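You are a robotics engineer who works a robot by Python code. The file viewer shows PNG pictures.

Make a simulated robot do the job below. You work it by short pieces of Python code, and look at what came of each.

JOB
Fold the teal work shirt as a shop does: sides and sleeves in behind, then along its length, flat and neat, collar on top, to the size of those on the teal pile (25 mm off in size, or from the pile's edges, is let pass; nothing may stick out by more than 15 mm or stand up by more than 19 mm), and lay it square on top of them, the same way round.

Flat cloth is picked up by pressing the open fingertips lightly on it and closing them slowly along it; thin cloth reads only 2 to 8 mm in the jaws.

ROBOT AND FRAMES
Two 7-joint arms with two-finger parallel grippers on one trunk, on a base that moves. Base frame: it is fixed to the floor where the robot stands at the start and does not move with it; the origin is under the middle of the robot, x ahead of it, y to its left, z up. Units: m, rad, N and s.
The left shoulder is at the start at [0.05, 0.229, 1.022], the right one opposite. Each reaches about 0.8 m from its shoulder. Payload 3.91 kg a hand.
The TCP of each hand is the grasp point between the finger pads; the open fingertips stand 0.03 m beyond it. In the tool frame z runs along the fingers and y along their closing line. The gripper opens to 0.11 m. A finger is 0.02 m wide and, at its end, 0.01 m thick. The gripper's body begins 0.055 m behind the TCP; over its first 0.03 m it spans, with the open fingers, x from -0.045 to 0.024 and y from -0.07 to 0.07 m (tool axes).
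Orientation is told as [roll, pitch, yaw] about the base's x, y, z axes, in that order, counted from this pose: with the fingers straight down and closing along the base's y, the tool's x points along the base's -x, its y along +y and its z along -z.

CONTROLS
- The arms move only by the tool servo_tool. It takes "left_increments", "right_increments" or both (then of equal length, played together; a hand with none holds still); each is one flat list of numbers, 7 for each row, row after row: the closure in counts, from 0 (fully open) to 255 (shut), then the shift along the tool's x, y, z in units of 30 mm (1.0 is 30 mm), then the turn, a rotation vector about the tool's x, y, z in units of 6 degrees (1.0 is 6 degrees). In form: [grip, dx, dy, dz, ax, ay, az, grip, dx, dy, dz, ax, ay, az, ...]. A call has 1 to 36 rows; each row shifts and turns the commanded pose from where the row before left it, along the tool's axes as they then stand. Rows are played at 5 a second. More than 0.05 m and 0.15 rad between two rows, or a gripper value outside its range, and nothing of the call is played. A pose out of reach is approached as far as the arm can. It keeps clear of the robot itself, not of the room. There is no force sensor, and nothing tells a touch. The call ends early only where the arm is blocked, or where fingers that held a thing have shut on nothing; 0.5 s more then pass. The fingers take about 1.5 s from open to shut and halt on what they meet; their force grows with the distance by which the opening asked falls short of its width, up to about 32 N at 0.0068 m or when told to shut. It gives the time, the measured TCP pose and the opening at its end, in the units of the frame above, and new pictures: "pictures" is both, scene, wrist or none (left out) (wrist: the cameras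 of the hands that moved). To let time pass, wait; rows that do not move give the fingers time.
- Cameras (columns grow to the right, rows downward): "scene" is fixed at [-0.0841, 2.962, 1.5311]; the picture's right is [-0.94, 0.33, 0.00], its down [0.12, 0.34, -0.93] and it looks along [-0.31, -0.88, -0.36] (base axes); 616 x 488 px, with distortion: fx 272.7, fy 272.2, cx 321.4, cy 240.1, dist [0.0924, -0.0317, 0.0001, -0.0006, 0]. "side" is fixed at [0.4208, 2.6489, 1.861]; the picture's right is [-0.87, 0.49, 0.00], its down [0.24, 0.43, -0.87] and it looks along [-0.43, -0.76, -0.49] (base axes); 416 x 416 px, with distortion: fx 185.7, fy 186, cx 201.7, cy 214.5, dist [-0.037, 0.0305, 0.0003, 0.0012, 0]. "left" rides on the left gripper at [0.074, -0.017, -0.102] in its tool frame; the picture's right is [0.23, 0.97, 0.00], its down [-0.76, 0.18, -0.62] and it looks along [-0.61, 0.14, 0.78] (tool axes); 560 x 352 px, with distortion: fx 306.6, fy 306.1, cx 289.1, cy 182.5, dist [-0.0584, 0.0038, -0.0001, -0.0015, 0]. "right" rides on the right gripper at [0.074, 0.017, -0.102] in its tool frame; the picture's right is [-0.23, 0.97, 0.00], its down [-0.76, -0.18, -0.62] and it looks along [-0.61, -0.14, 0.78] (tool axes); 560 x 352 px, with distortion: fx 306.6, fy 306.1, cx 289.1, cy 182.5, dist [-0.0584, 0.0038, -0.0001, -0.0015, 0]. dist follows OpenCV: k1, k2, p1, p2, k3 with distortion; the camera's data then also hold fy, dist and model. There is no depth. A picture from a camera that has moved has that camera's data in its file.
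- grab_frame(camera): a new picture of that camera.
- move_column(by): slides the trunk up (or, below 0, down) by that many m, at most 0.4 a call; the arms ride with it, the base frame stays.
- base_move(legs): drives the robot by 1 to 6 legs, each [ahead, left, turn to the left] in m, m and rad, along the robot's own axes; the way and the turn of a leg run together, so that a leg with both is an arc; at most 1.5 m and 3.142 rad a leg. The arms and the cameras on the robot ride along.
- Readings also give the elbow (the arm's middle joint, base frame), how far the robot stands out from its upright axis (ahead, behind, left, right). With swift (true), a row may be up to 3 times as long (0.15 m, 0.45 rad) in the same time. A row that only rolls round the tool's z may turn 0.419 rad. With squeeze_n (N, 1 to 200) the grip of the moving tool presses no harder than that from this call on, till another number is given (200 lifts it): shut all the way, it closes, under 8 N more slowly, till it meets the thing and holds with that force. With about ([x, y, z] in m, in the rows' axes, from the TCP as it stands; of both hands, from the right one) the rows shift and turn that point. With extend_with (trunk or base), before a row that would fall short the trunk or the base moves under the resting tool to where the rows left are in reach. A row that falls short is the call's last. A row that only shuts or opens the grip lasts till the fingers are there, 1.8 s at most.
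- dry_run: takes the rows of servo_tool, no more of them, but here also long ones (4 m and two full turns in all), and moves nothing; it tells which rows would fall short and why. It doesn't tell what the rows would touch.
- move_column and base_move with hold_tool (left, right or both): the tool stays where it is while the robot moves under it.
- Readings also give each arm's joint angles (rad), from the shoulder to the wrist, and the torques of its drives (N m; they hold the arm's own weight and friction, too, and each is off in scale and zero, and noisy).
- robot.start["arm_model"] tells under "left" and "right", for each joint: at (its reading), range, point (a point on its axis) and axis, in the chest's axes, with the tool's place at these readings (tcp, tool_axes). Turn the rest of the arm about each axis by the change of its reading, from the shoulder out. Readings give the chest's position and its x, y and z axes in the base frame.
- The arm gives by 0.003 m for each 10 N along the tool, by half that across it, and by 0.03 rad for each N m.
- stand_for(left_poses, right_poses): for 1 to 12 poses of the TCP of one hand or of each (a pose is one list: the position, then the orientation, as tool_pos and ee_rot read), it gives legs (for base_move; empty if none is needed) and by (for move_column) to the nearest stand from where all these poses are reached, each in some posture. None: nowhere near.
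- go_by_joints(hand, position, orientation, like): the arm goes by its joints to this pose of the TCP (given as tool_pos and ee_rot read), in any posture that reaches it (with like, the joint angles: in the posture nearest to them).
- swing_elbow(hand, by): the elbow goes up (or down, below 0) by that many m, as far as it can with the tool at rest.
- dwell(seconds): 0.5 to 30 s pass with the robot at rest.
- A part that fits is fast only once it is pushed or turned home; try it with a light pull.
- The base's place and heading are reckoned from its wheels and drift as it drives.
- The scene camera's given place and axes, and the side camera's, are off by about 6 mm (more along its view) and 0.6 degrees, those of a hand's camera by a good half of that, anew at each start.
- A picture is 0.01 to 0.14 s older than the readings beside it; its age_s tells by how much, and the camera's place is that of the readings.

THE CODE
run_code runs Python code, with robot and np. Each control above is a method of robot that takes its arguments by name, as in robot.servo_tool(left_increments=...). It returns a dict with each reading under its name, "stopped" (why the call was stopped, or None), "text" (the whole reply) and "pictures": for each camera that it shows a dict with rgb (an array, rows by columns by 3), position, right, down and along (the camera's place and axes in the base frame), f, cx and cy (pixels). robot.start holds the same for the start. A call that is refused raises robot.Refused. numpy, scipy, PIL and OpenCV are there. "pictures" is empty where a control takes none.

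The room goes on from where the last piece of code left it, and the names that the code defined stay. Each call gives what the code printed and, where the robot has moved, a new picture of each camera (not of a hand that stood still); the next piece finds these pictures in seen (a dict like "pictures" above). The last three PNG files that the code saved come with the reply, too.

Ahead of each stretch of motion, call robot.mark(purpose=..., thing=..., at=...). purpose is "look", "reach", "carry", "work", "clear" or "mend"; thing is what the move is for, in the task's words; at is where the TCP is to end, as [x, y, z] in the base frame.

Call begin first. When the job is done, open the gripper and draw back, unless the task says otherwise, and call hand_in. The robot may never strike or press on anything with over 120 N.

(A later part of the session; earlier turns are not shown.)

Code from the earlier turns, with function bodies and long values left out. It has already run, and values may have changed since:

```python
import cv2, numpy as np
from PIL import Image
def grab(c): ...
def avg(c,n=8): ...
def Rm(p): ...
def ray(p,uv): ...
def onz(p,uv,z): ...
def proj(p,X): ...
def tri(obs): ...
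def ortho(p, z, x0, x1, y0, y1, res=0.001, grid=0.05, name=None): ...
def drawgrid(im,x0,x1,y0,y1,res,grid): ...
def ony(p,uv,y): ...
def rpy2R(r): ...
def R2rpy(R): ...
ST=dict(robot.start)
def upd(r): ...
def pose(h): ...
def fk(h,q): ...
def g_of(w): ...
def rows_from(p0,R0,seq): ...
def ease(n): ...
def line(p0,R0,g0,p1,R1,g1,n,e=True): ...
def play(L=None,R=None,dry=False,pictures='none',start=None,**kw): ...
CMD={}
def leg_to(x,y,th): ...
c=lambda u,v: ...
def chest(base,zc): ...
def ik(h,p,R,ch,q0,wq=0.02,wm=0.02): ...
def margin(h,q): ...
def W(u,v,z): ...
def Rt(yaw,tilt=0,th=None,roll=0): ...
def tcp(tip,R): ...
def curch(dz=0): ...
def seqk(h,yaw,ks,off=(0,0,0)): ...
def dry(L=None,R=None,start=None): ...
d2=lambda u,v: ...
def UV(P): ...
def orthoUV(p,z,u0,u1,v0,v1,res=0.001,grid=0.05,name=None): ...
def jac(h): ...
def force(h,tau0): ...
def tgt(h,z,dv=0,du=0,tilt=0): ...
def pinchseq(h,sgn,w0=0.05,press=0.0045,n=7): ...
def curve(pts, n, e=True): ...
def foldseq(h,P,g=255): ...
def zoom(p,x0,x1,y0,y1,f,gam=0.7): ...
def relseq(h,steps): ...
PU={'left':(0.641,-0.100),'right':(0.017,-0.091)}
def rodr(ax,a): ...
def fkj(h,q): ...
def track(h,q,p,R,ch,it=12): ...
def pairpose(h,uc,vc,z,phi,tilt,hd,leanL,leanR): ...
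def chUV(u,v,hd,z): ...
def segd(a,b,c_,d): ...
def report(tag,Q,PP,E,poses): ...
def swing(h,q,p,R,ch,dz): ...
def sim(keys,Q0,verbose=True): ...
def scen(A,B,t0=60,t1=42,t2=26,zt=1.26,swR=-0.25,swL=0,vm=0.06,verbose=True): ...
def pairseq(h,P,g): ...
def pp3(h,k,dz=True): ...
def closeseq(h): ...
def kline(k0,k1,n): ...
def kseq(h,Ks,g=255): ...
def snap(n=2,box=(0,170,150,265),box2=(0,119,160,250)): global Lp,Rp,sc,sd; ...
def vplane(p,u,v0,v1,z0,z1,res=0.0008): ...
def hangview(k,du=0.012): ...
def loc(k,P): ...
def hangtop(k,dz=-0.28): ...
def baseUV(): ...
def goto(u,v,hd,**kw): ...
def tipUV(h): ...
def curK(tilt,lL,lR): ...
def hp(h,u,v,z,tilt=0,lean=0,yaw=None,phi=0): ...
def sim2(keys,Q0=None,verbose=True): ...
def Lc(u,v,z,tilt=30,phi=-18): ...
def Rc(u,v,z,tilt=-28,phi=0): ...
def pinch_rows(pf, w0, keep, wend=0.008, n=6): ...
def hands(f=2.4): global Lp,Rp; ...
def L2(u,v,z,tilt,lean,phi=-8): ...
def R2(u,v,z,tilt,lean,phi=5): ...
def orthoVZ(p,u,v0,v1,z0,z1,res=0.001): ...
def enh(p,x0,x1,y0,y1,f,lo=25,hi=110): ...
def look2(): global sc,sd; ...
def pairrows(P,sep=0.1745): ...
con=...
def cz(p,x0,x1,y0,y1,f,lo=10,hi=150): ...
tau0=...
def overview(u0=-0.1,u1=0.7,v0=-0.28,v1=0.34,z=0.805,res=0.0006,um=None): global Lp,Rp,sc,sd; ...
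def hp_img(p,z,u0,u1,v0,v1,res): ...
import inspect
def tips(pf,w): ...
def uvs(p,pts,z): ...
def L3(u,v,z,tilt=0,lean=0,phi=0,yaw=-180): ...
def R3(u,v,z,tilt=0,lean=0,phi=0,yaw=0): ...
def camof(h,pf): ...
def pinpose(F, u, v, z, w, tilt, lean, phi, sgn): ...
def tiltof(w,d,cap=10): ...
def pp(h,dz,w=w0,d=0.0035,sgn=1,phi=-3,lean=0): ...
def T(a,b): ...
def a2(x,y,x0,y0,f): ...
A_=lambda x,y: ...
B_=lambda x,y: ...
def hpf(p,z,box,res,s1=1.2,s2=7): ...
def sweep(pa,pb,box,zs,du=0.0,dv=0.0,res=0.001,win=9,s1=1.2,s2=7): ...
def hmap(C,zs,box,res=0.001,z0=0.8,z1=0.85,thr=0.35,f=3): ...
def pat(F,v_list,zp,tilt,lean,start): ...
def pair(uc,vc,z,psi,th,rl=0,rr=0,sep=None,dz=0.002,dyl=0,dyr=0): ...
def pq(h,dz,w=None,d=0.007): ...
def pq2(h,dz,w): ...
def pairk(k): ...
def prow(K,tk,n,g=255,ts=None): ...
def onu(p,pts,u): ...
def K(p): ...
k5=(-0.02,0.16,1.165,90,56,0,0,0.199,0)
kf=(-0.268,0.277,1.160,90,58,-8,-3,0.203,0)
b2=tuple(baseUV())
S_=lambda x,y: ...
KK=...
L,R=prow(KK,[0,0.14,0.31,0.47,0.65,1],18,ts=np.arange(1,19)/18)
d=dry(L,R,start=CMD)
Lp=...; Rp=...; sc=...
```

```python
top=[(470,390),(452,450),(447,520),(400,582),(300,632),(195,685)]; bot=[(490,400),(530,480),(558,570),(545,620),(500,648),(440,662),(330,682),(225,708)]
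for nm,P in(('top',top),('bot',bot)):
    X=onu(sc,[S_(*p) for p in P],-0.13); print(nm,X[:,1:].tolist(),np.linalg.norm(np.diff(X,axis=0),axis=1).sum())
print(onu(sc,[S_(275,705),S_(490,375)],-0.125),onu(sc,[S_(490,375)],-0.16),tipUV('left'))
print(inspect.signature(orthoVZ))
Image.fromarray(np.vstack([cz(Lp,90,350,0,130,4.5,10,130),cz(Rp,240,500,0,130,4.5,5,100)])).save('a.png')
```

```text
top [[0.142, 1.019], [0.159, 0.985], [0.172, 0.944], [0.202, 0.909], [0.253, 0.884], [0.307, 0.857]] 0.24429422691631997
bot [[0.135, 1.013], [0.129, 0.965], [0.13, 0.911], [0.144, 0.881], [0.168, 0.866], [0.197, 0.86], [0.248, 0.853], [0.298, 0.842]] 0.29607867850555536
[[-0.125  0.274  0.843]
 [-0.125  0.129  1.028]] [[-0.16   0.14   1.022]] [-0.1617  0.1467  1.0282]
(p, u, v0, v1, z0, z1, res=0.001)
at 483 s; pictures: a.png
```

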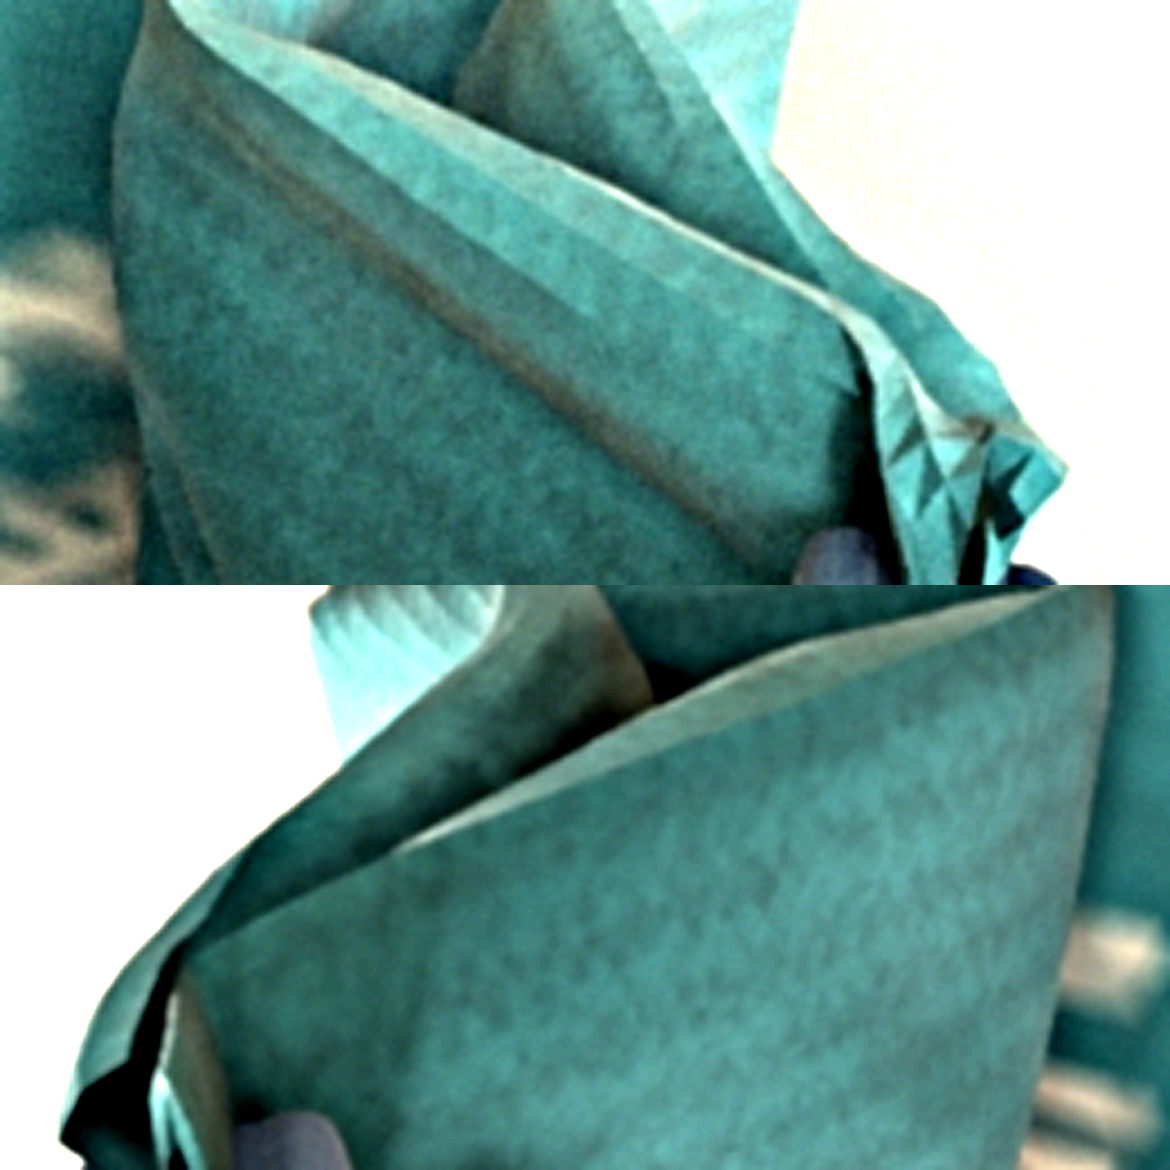

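```python
KK=[(-0.263,0.146,1.028,90,56,-4,-1,0.203,0),(-0.262,0.098,1.0,90,56,-3,-1,0.203,0),(-0.262,0.055,0.95,90,55,-2,0,0.203,0),(-0.262,0.022,0.90,90,55,-1,0,0.203,0)]
L,R=prow(KK,[0,0.31,0.67,1],16)
d=dry(L,R,start=CMD); print(d)
if d.startswith('every'):
    r=play(L,R,start=CMD); print(UV(np.array(ST['right_elbow'])))
    Lp=avg('left',3);Rp=avg('right',3); sc=avg('scene',10); sd=avg('side',8)
    Image.fromarray(np.vstack([zoom(p,0,560,0,290,2,0.8) for p in (Lp,Rp)])).save('a.png')
    Image.fromarray(cz(sc,45,125,175,222,15,10,130)).save('b.png')
    A=con(orthoUV(Lp,0.858,-0.26,-0.07,-0.1,0.34,0.0005),15,180); B=con(orthoUV(Rp,0.858,-0.45,-0.26,-0.1,0.34,0.0005),10,150)
    Image.fromarray(np.hstack([A,B])).save('c.png')
```

```text
every row is in reach
left pos [ 0.9701 -0.1652  0.9173] err [ 0.0008 -0.0004  0.0001] rot [ 0.961 -0.016 -1.524] w 0.0062 elbow [0.7828, 0.1271, 1.045]
right pos [ 0.9823 -0.3682  0.9193] err [ 0.0003 -0.0002  0.0001] rot [-0.962 -0.002  1.635] w 0.0059 elbow [0.538, -0.421, 0.9579]
t 487.0 stopped None chest [0.503, -0.0654, 1.2393]
[[-0.3889 -0.449   0.9579]]
at 489 s; pictures: scene, right, left, side, a.png, b.png, c.png
```

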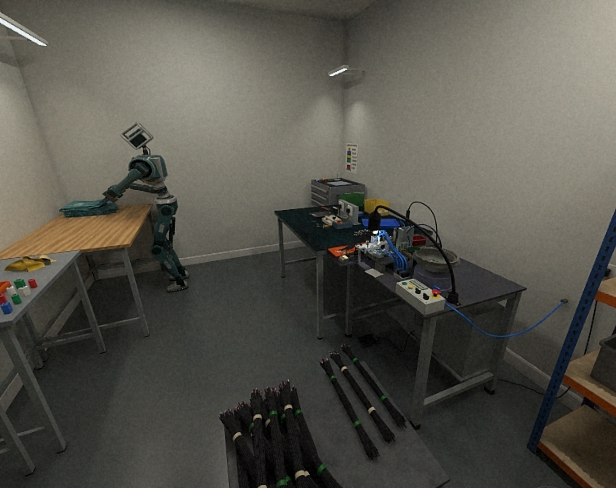

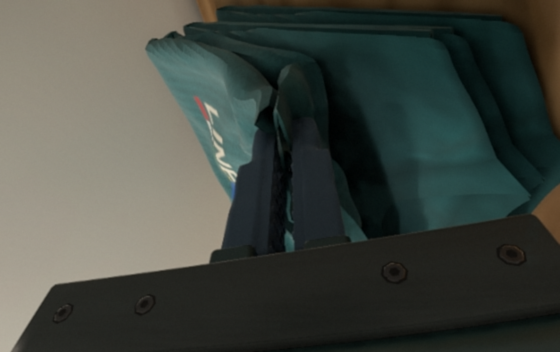

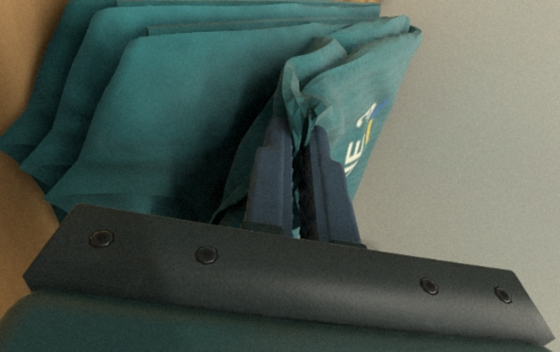

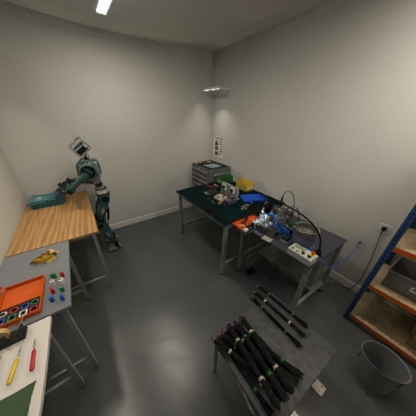

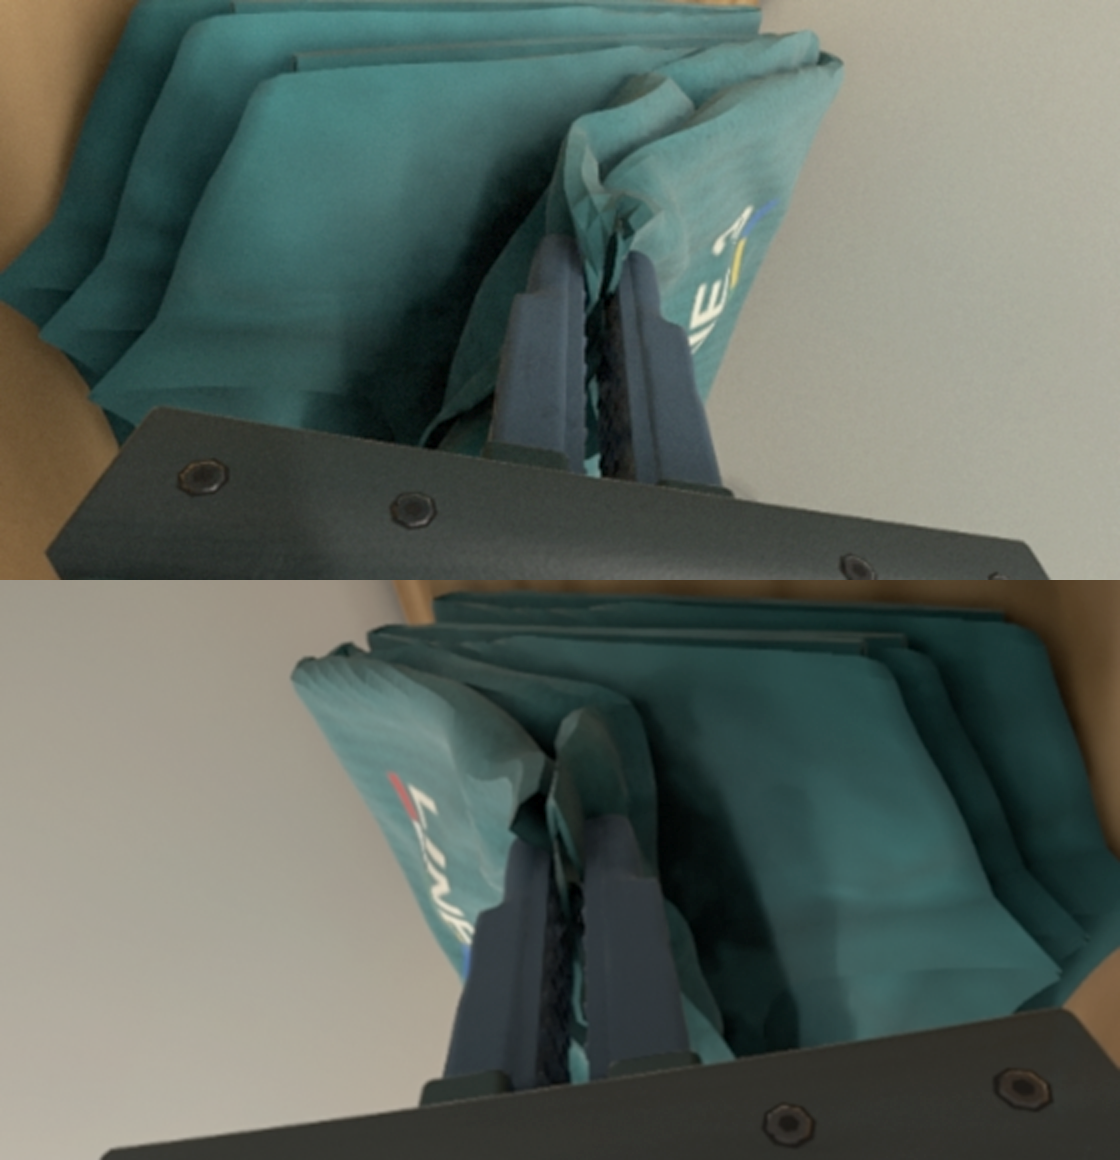

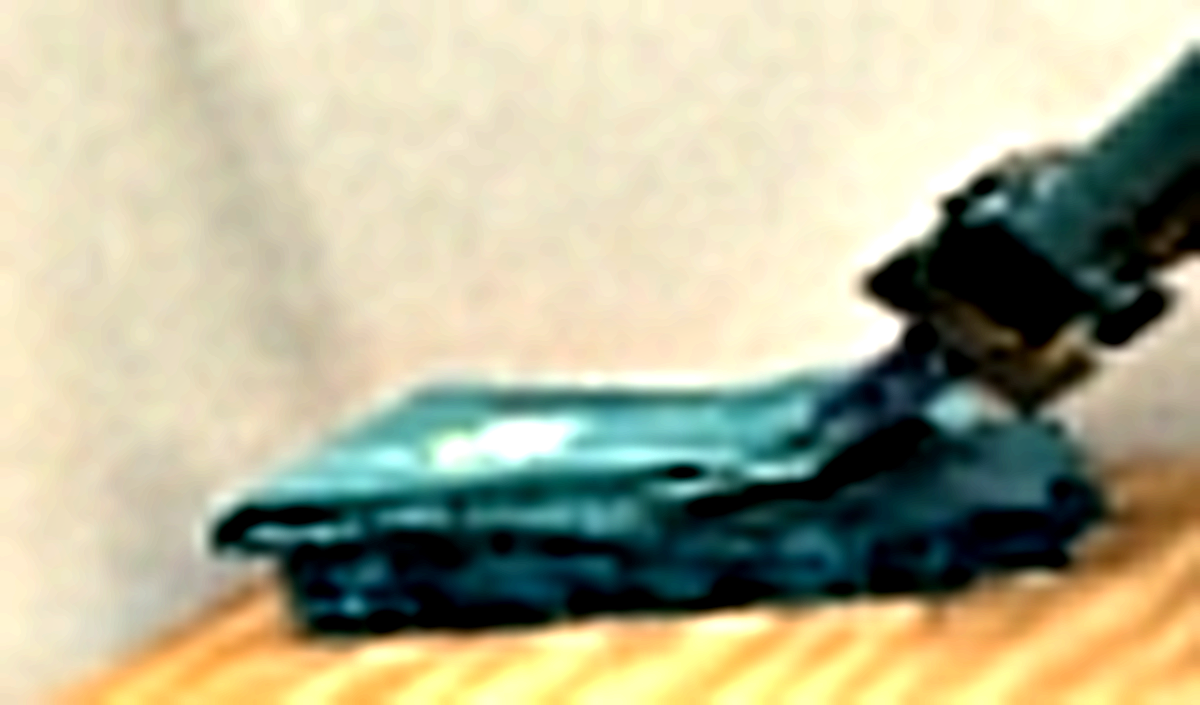

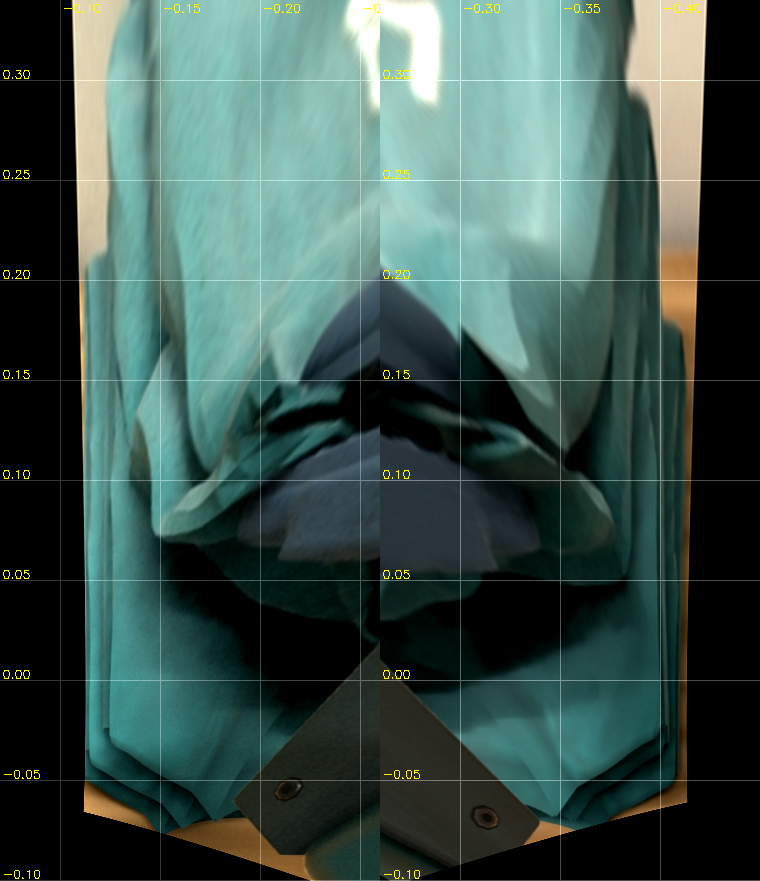

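```python
S_=lambda x,y:a2(x,y,45,175,15)
print('left fold tip',onu(sc,[S_(210,535),S_(235,508)],-0.125),'pile corner',onu(sc,[S_(277,565),S_(297,625)],-0.125))
print('fingertip',onu(sc,[S_(815,425)],-0.16),tipUV('left'))
print('right fold corner',onu(sc,[S_(420,385)],-0.385))
Image.fromarray(cz(Lp,330,440,0,70,11,10,150)).save('a.png'); Image.fromarray(cz(Rp,130,240,0,70,11,5,110)).save('b.png')
print('L cam: pile far-left corner (2nd), shirt corners')
for px in[(380,12),(408,18),(421,32)]: print(px,onu(Lp,[px],-0.125))
for px in[(184,26),(176,32),(146,47),(217,9)]: print(px,onu(Rp,[px],-0.39),onu(Rp,[px],-0.40))
Image.fromarray(cz(sd,15,75,185,215,18,20,150)).save('c.png')
```

```text
left fold tip [[-0.125  0.299  0.858]
 [-0.125  0.284  0.872]] pile corner [[-0.125  0.275  0.837]
 [-0.125  0.275  0.8  ]]
fingertip [[-0.16   0.021  0.892]] [-0.161   0.0227  0.9001]
right fold corner [[-0.385  0.271  0.888]]
L cam: pile far-left corner (2nd), shirt corners
(380, 12) [[-0.125  0.262  0.842]]
(408, 18) [[-0.125  0.302  0.863]]
(421, 32) [[-0.125  0.233  0.896]]
(184, 26) [[-0.39   0.316  0.849]] [[-0.4    0.231  0.873]]
(176, 32) [[-0.39   0.292  0.867]] [[-0.4    0.212  0.887]]
(146, 47) [[-0.39   0.267  0.908]] [[-0.4    0.192  0.92 ]]
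(217, 9) [[-0.39   0.366  0.781]] [[-0.4    0.271  0.819]]
at 489 s; pictures: a.png, b.png, c.png
```

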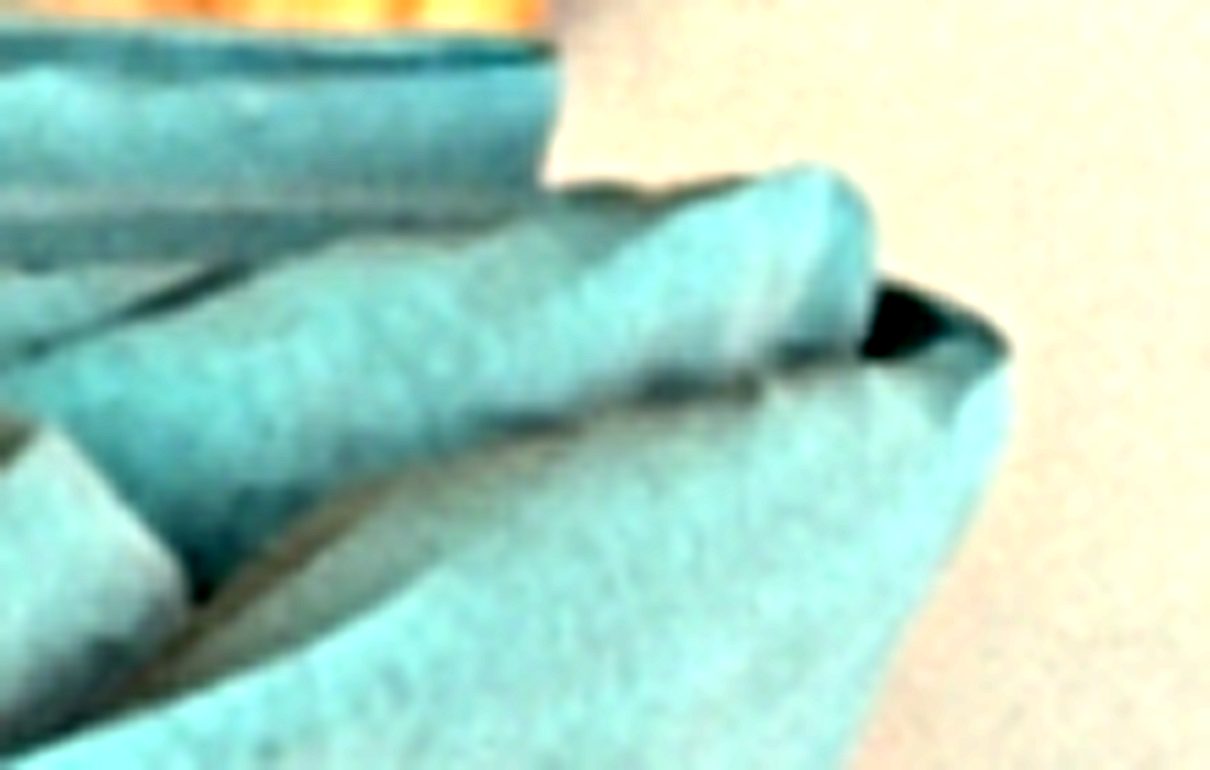

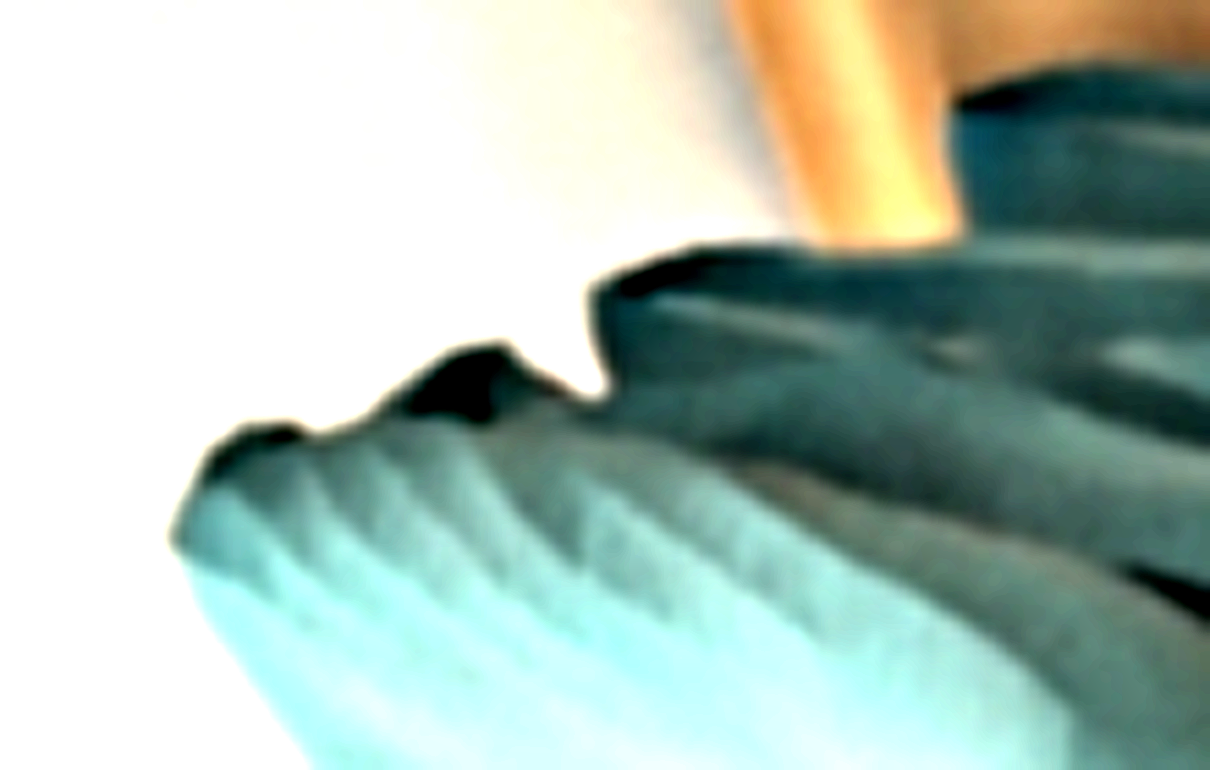

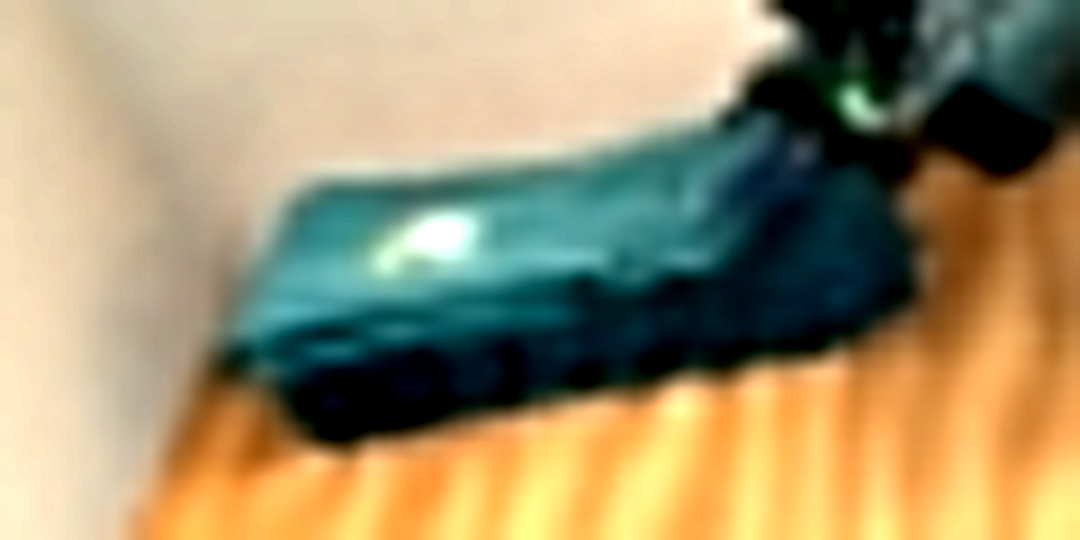

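```python
ke=(-0.265,-0.004,0.870,90,55,0,0,0.202,-0.008)
L,R=prow([(-0.262,0.022,0.90,90,55,-1,0,0.203,0),(-0.264,0.006,0.882,90,55,0,0,0.203,-0.004),ke],[0,0.58,1],7)
d=dry(L,R,start=CMD); print(d)
if d.startswith('every'):
    for h in PU: tau0[h]=np.array(ST[h+'_joint torques'])
    r=play(L,R,start=CMD)
    for h in PU: print(h,tipUV(h),np.round(force(h,tau0[h]),1))
    Lp=avg('left',3);Rp=avg('right',3); sc=avg('scene',12); sd=avg('side',8)
    Image.fromarray(np.vstack([zoom(p,0,560,0,290,2,0.8) for p in (Lp,Rp)])).save('a.png')
    Image.fromarray(cz(sc,45,125,175,222,15,10,130)).save('b.png')
    Image.fromarray(cz(sd,15,75,185,215,18,20,150)).save('c.png')
```

```text
every row is in reach
left pos [ 0.9407 -0.1713  0.8883] err [ 0.0011 -0.0006  0.0011] rot [ 0.963 -0.005 -1.511] w 0.0065 elbow [0.7671, 0.1178, 1.0288]
right pos [ 0.961  -0.3722  0.8906] err [ 0.0008 -0.0004  0.0014] rot [-0.967  0.     1.637] w 0.0062 elbow [0.5089, -0.4199, 0.9609]
t 490.7 stopped None chest [0.5029, -0.0653, 1.2394]
left [-0.1648 -0.0069  0.8712] [2.5 0.6 1.3]
right [-0.3663  0.0009  0.8736] [ 9.  -1.   0.2]
at 491 s; pictures: scene, right, left, side, a.png, b.png, c.png
```

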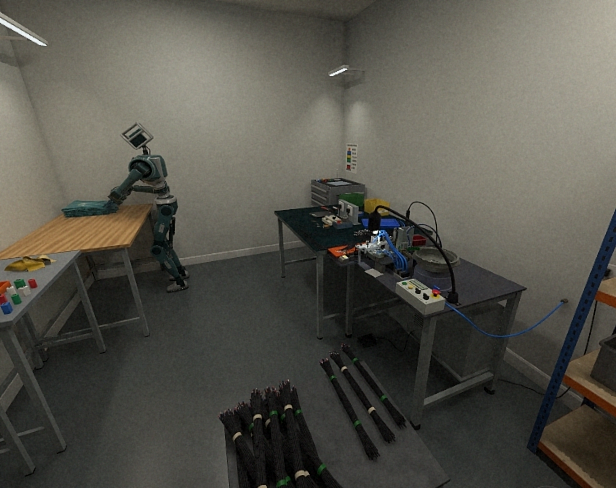

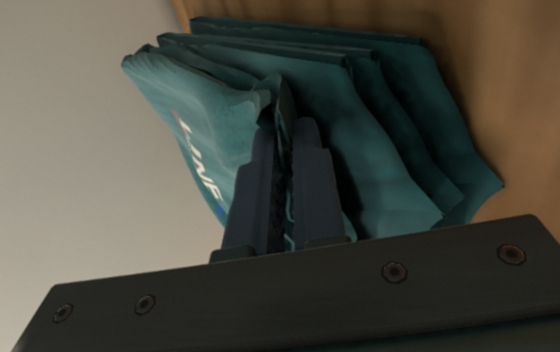

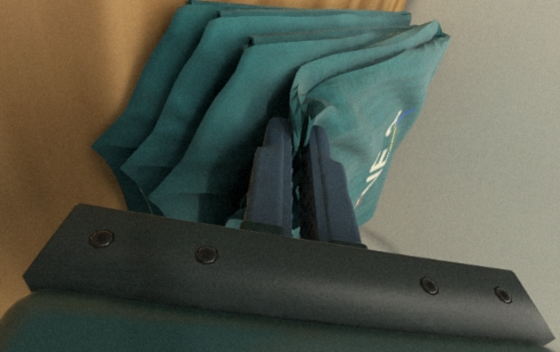

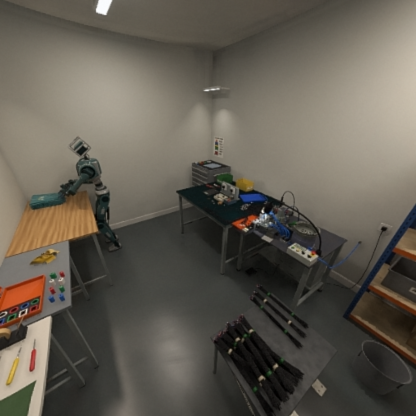

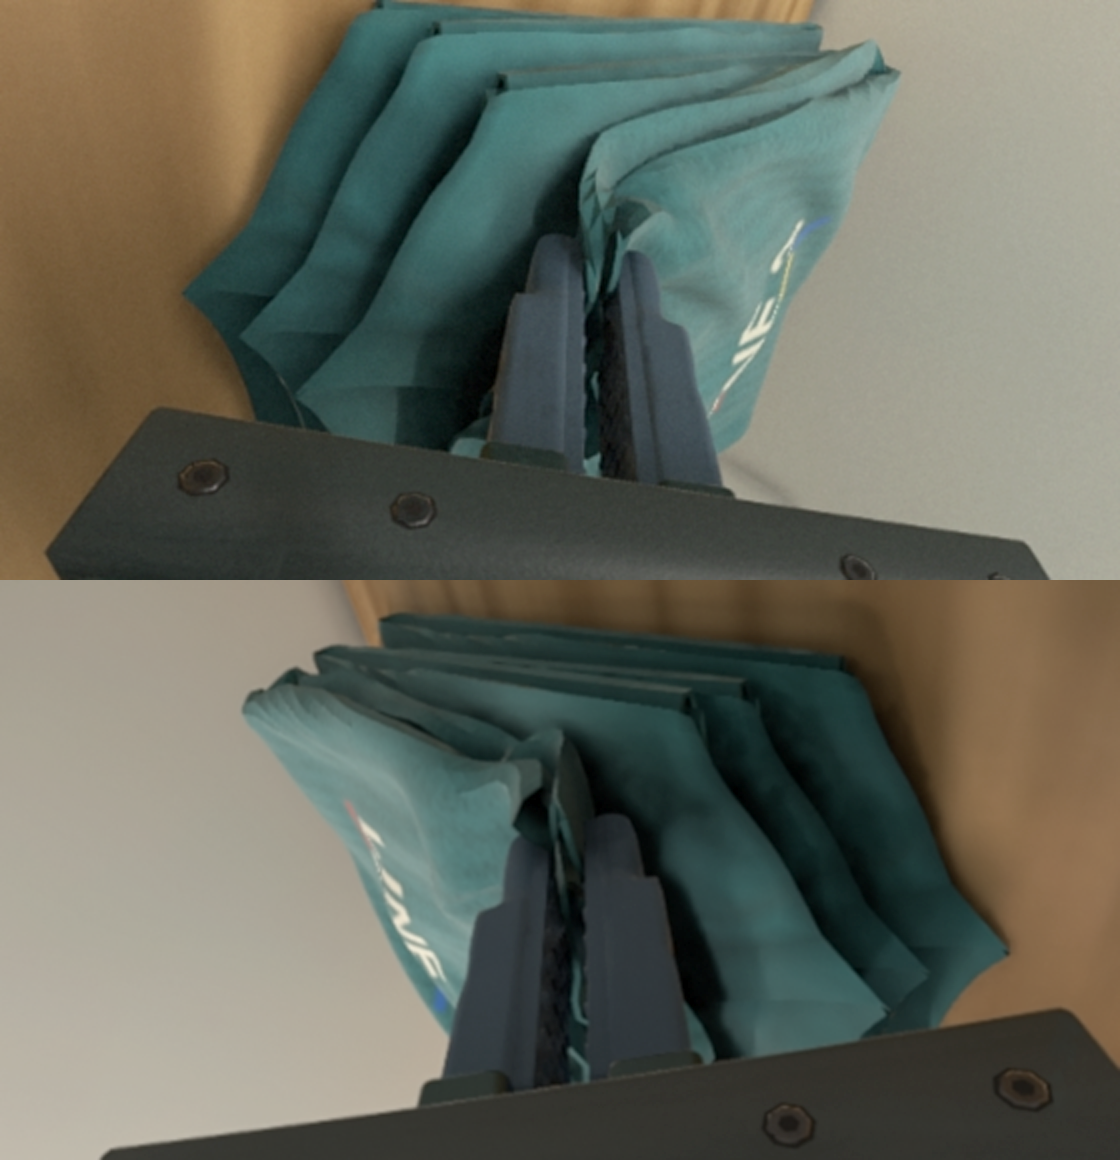

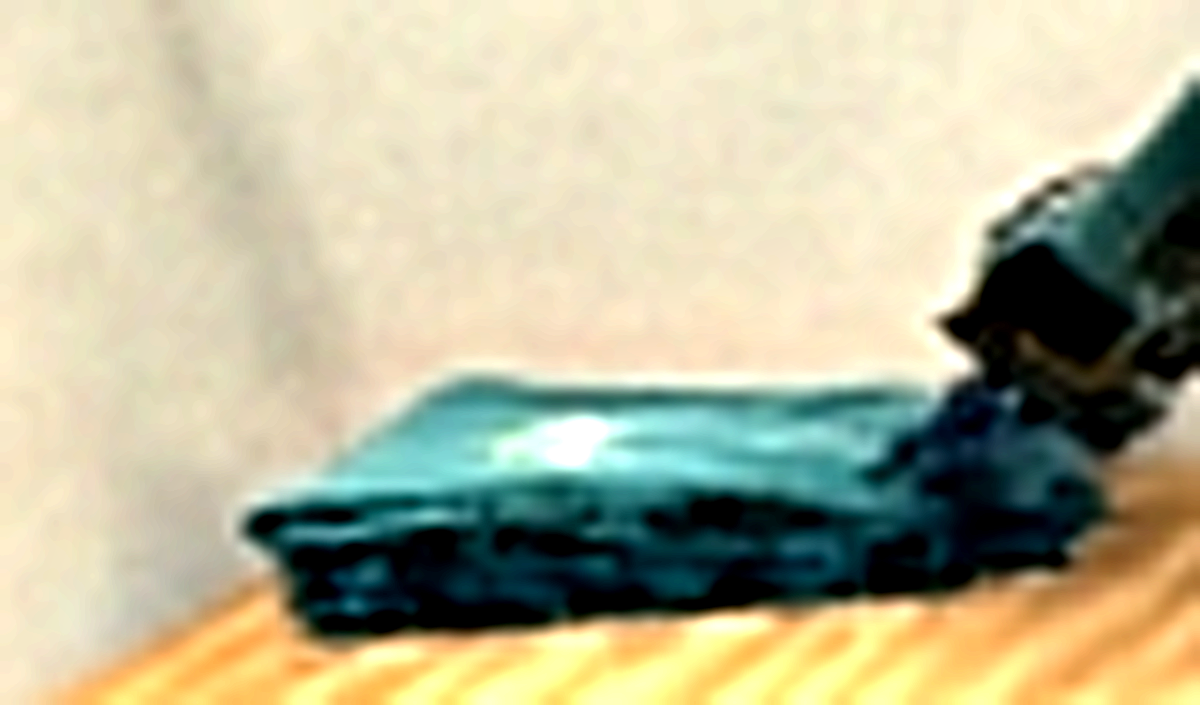

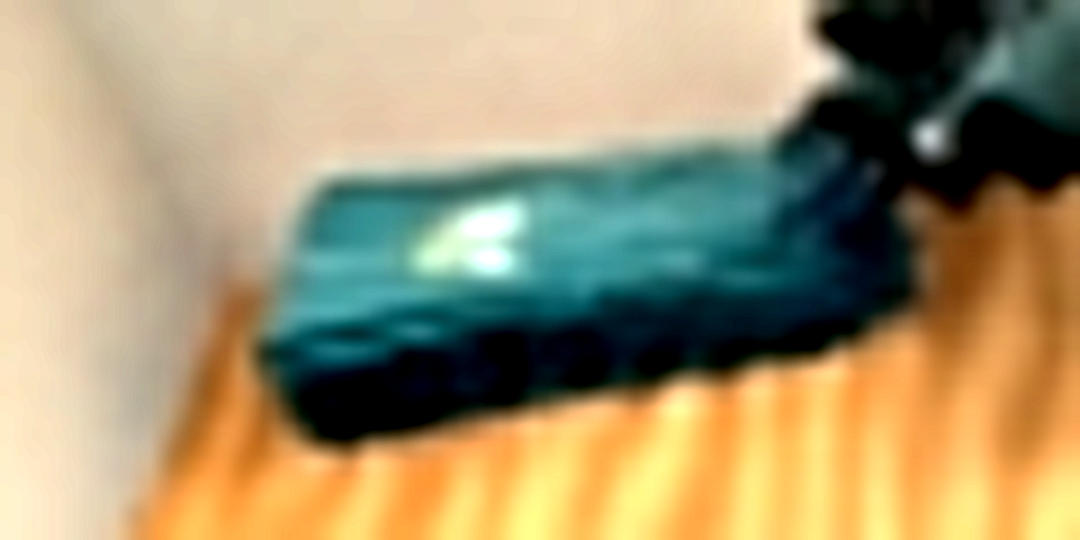

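```python
rel=[(0.000,0.002,0.0065),(0.002,0.005,0.013),(0.004,0.008,0.02),(0.005,0.011,0.027),(0.001,0.013,0.032),(-0.008,0.014,0.035),(-0.02,0.015,0.037),(-0.034,0.016,0.039),(-0.048,0.018,0.041),(-0.062,0.021,0.043),(-0.074,0.027,0.045),(-0.082,0.04,0.05),(-0.085,0.06,0.058)]
L=[];R=[]
for dv,dz,w in rel:
    k=list(ke); k[1]+=dv; k[2]+=dz; a,b_=pairk(k); g=255 if w<0.01 else g_of(w)
    L.append((*a,g)); R.append((*b_,g))
d=dry(L,R,start=CMD); print(d)
if d.startswith('every'):
    robot.mark(purpose='clear',thing='folded teal work shirt on the teal pile',at=[float(x) for x in L[-1][0]])
    r=play(L,R,start=CMD); print(UV(np.array(ST['right_elbow'])),ST['left_joint angles'],ST['right_joint angles'])
    Lp=avg('left',4);Rp=avg('right',4); sc=avg('scene',12); sd=avg('side',8)
    Image.fromarray(np.vstack([zoom(p,0,560,0,290,2,0.8) for p in (Lp,Rp)])).save('a.png')
    Image.fromarray(cz(sc,45,125,175,222,15,10,130)).save('b.png')
    Image.fromarray(cz(sd,15,75,185,215,18,20,150)).save('c.png')
```

```text
every row is in reach
left pos [ 0.855 -0.176  0.948] err [ 0.0002 -0.      0.0008] rot [ 0.955 -0.004 -1.511] w 0.0582 elbow [0.7629, 0.1079, 1.026]
right pos [ 0.8757 -0.3775  0.9498] err [ 0.0004 -0.0004  0.0006] rot [-0.96  -0.003  1.635] w 0.0578 elbow [0.4301, -0.4349, 0.9971]
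t 494.2 stopped None chest [0.5029, -0.0654, 1.2391]
[[-0.3961 -0.5575  0.9971]] [0.799, -0.15, -1.667, 1.74, -0.148, -1.915, 0.063] [-0.585, 0.442, 0.274, 2.398, 0.401, -0.883, -1.408]
at 494 s; pictures: scene, right, left, side, a.png, b.png, c.png
```

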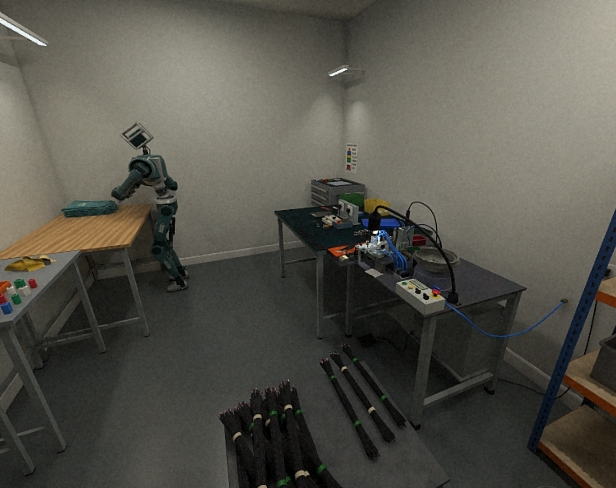

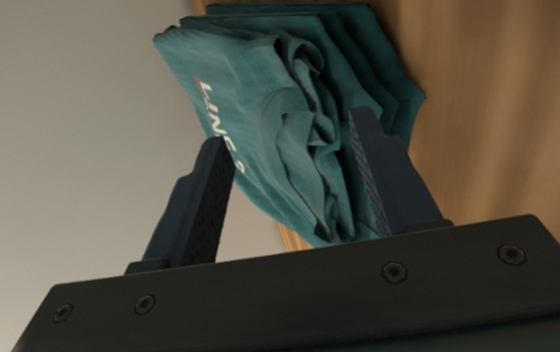

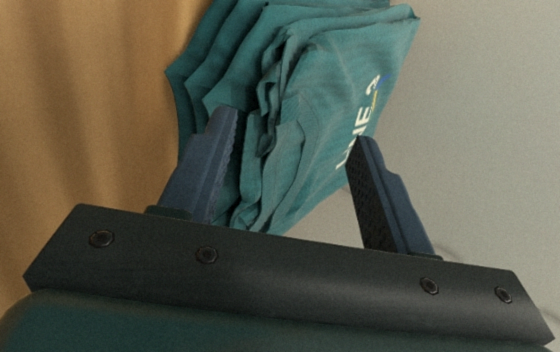

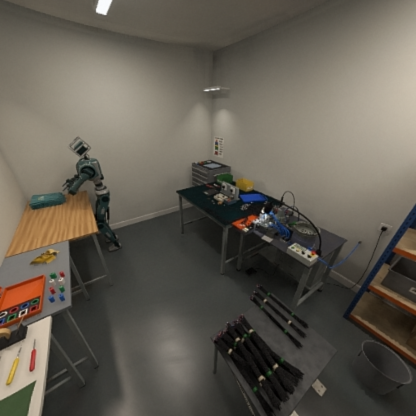

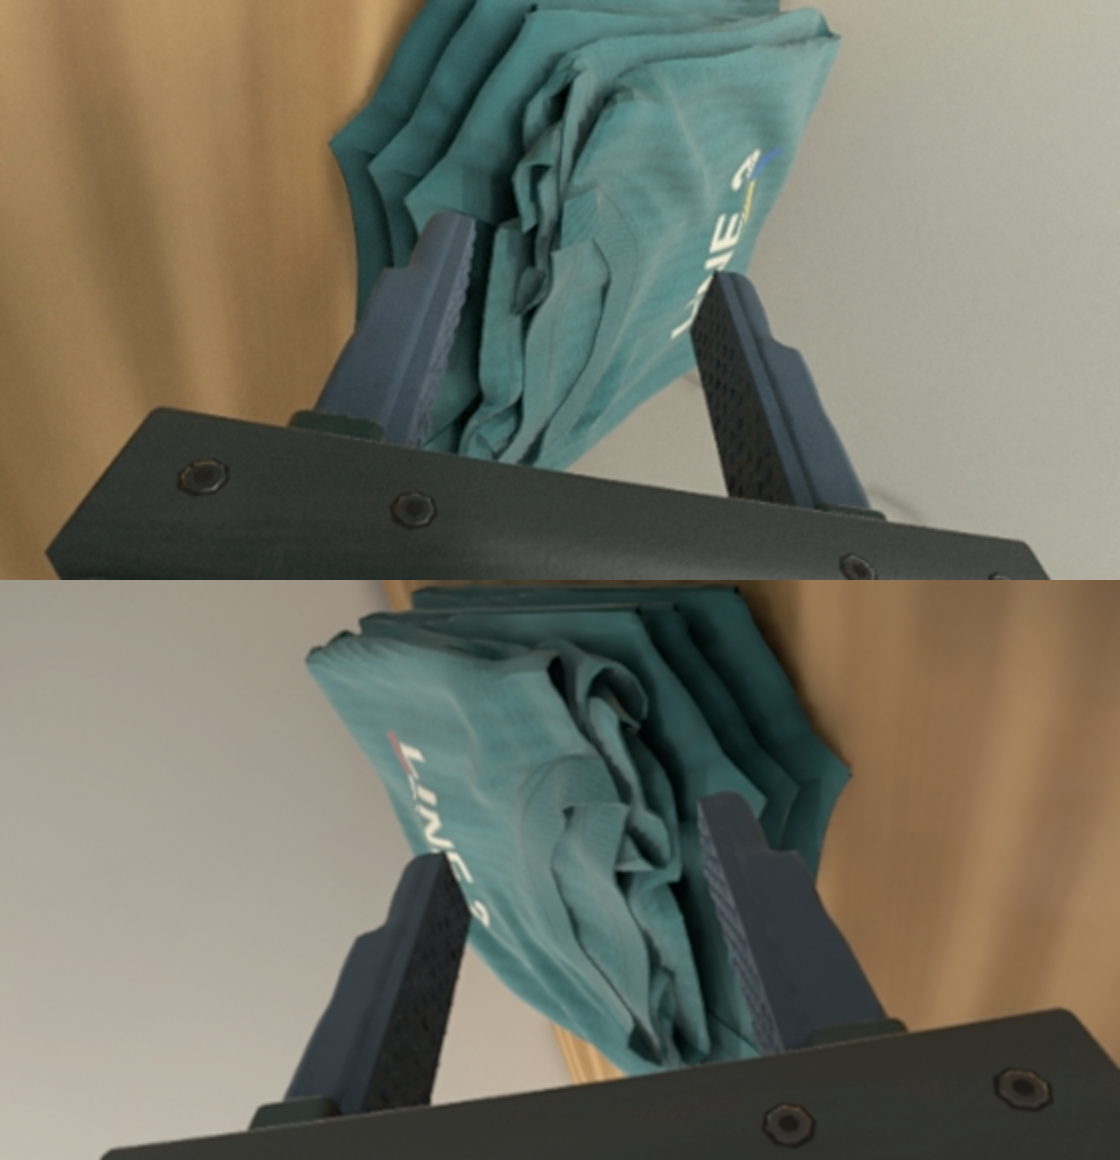

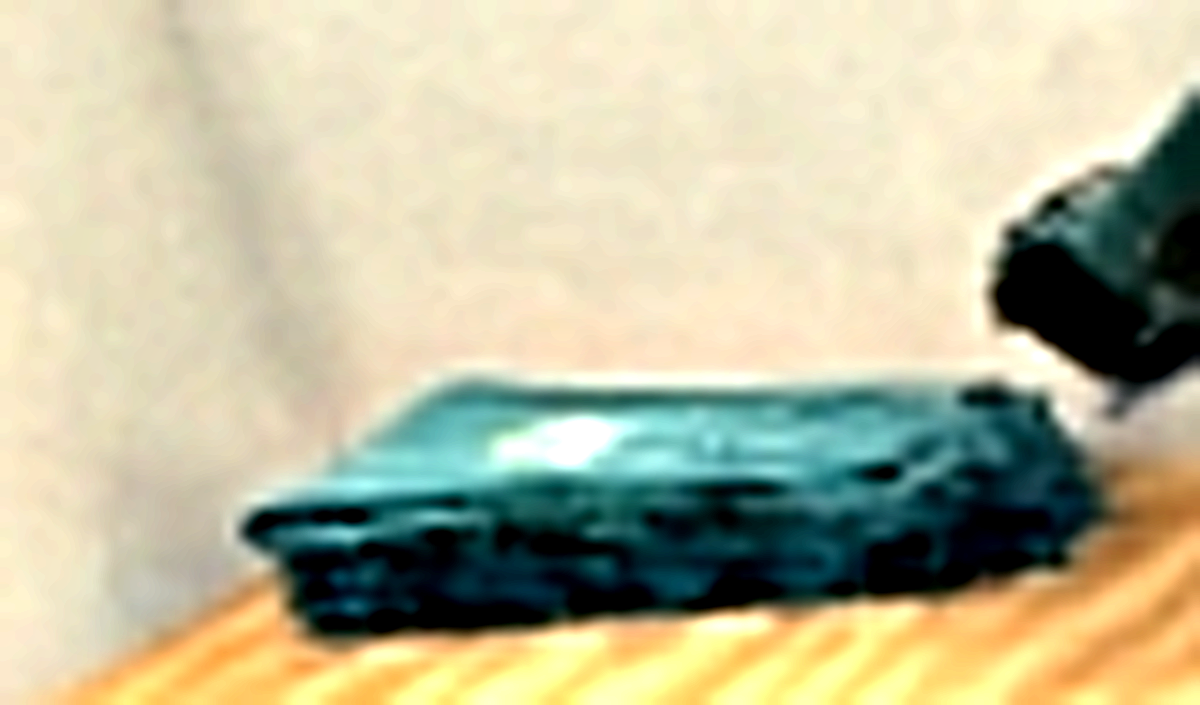

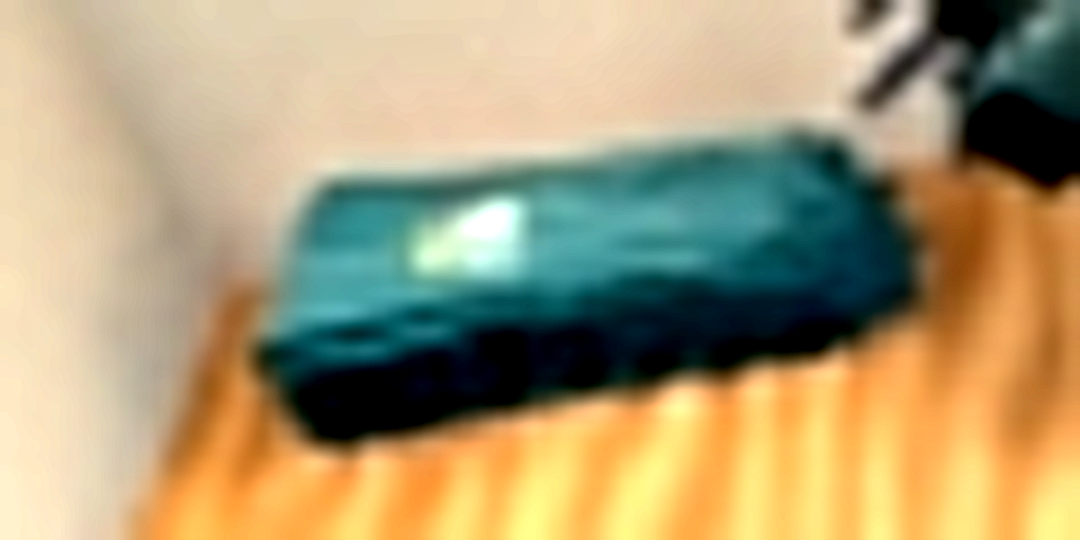

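```python
Lp=avg('left',8);Rp=avg('right',8)
Image.fromarray(np.rot90(cz(Lp,190,370,0,240,5.5,20,160),1).copy()).save('a.png')
Image.fromarray(np.rot90(cz(Rp,215,395,10,250,5.5,5,120),-1).copy()).save('b.png')
A=con(orthoUV(Lp,0.868,-0.43,-0.09,-0.09,0.13,0.0004),15,180); B=con(orthoUV(Rp,0.868,-0.43,-0.09,-0.09,0.13,0.0004),10,130)
Image.fromarray(np.vstack([A,B])).save('c.png')
```

```text
at 494 s; pictures: a.png, b.png, c.png
```

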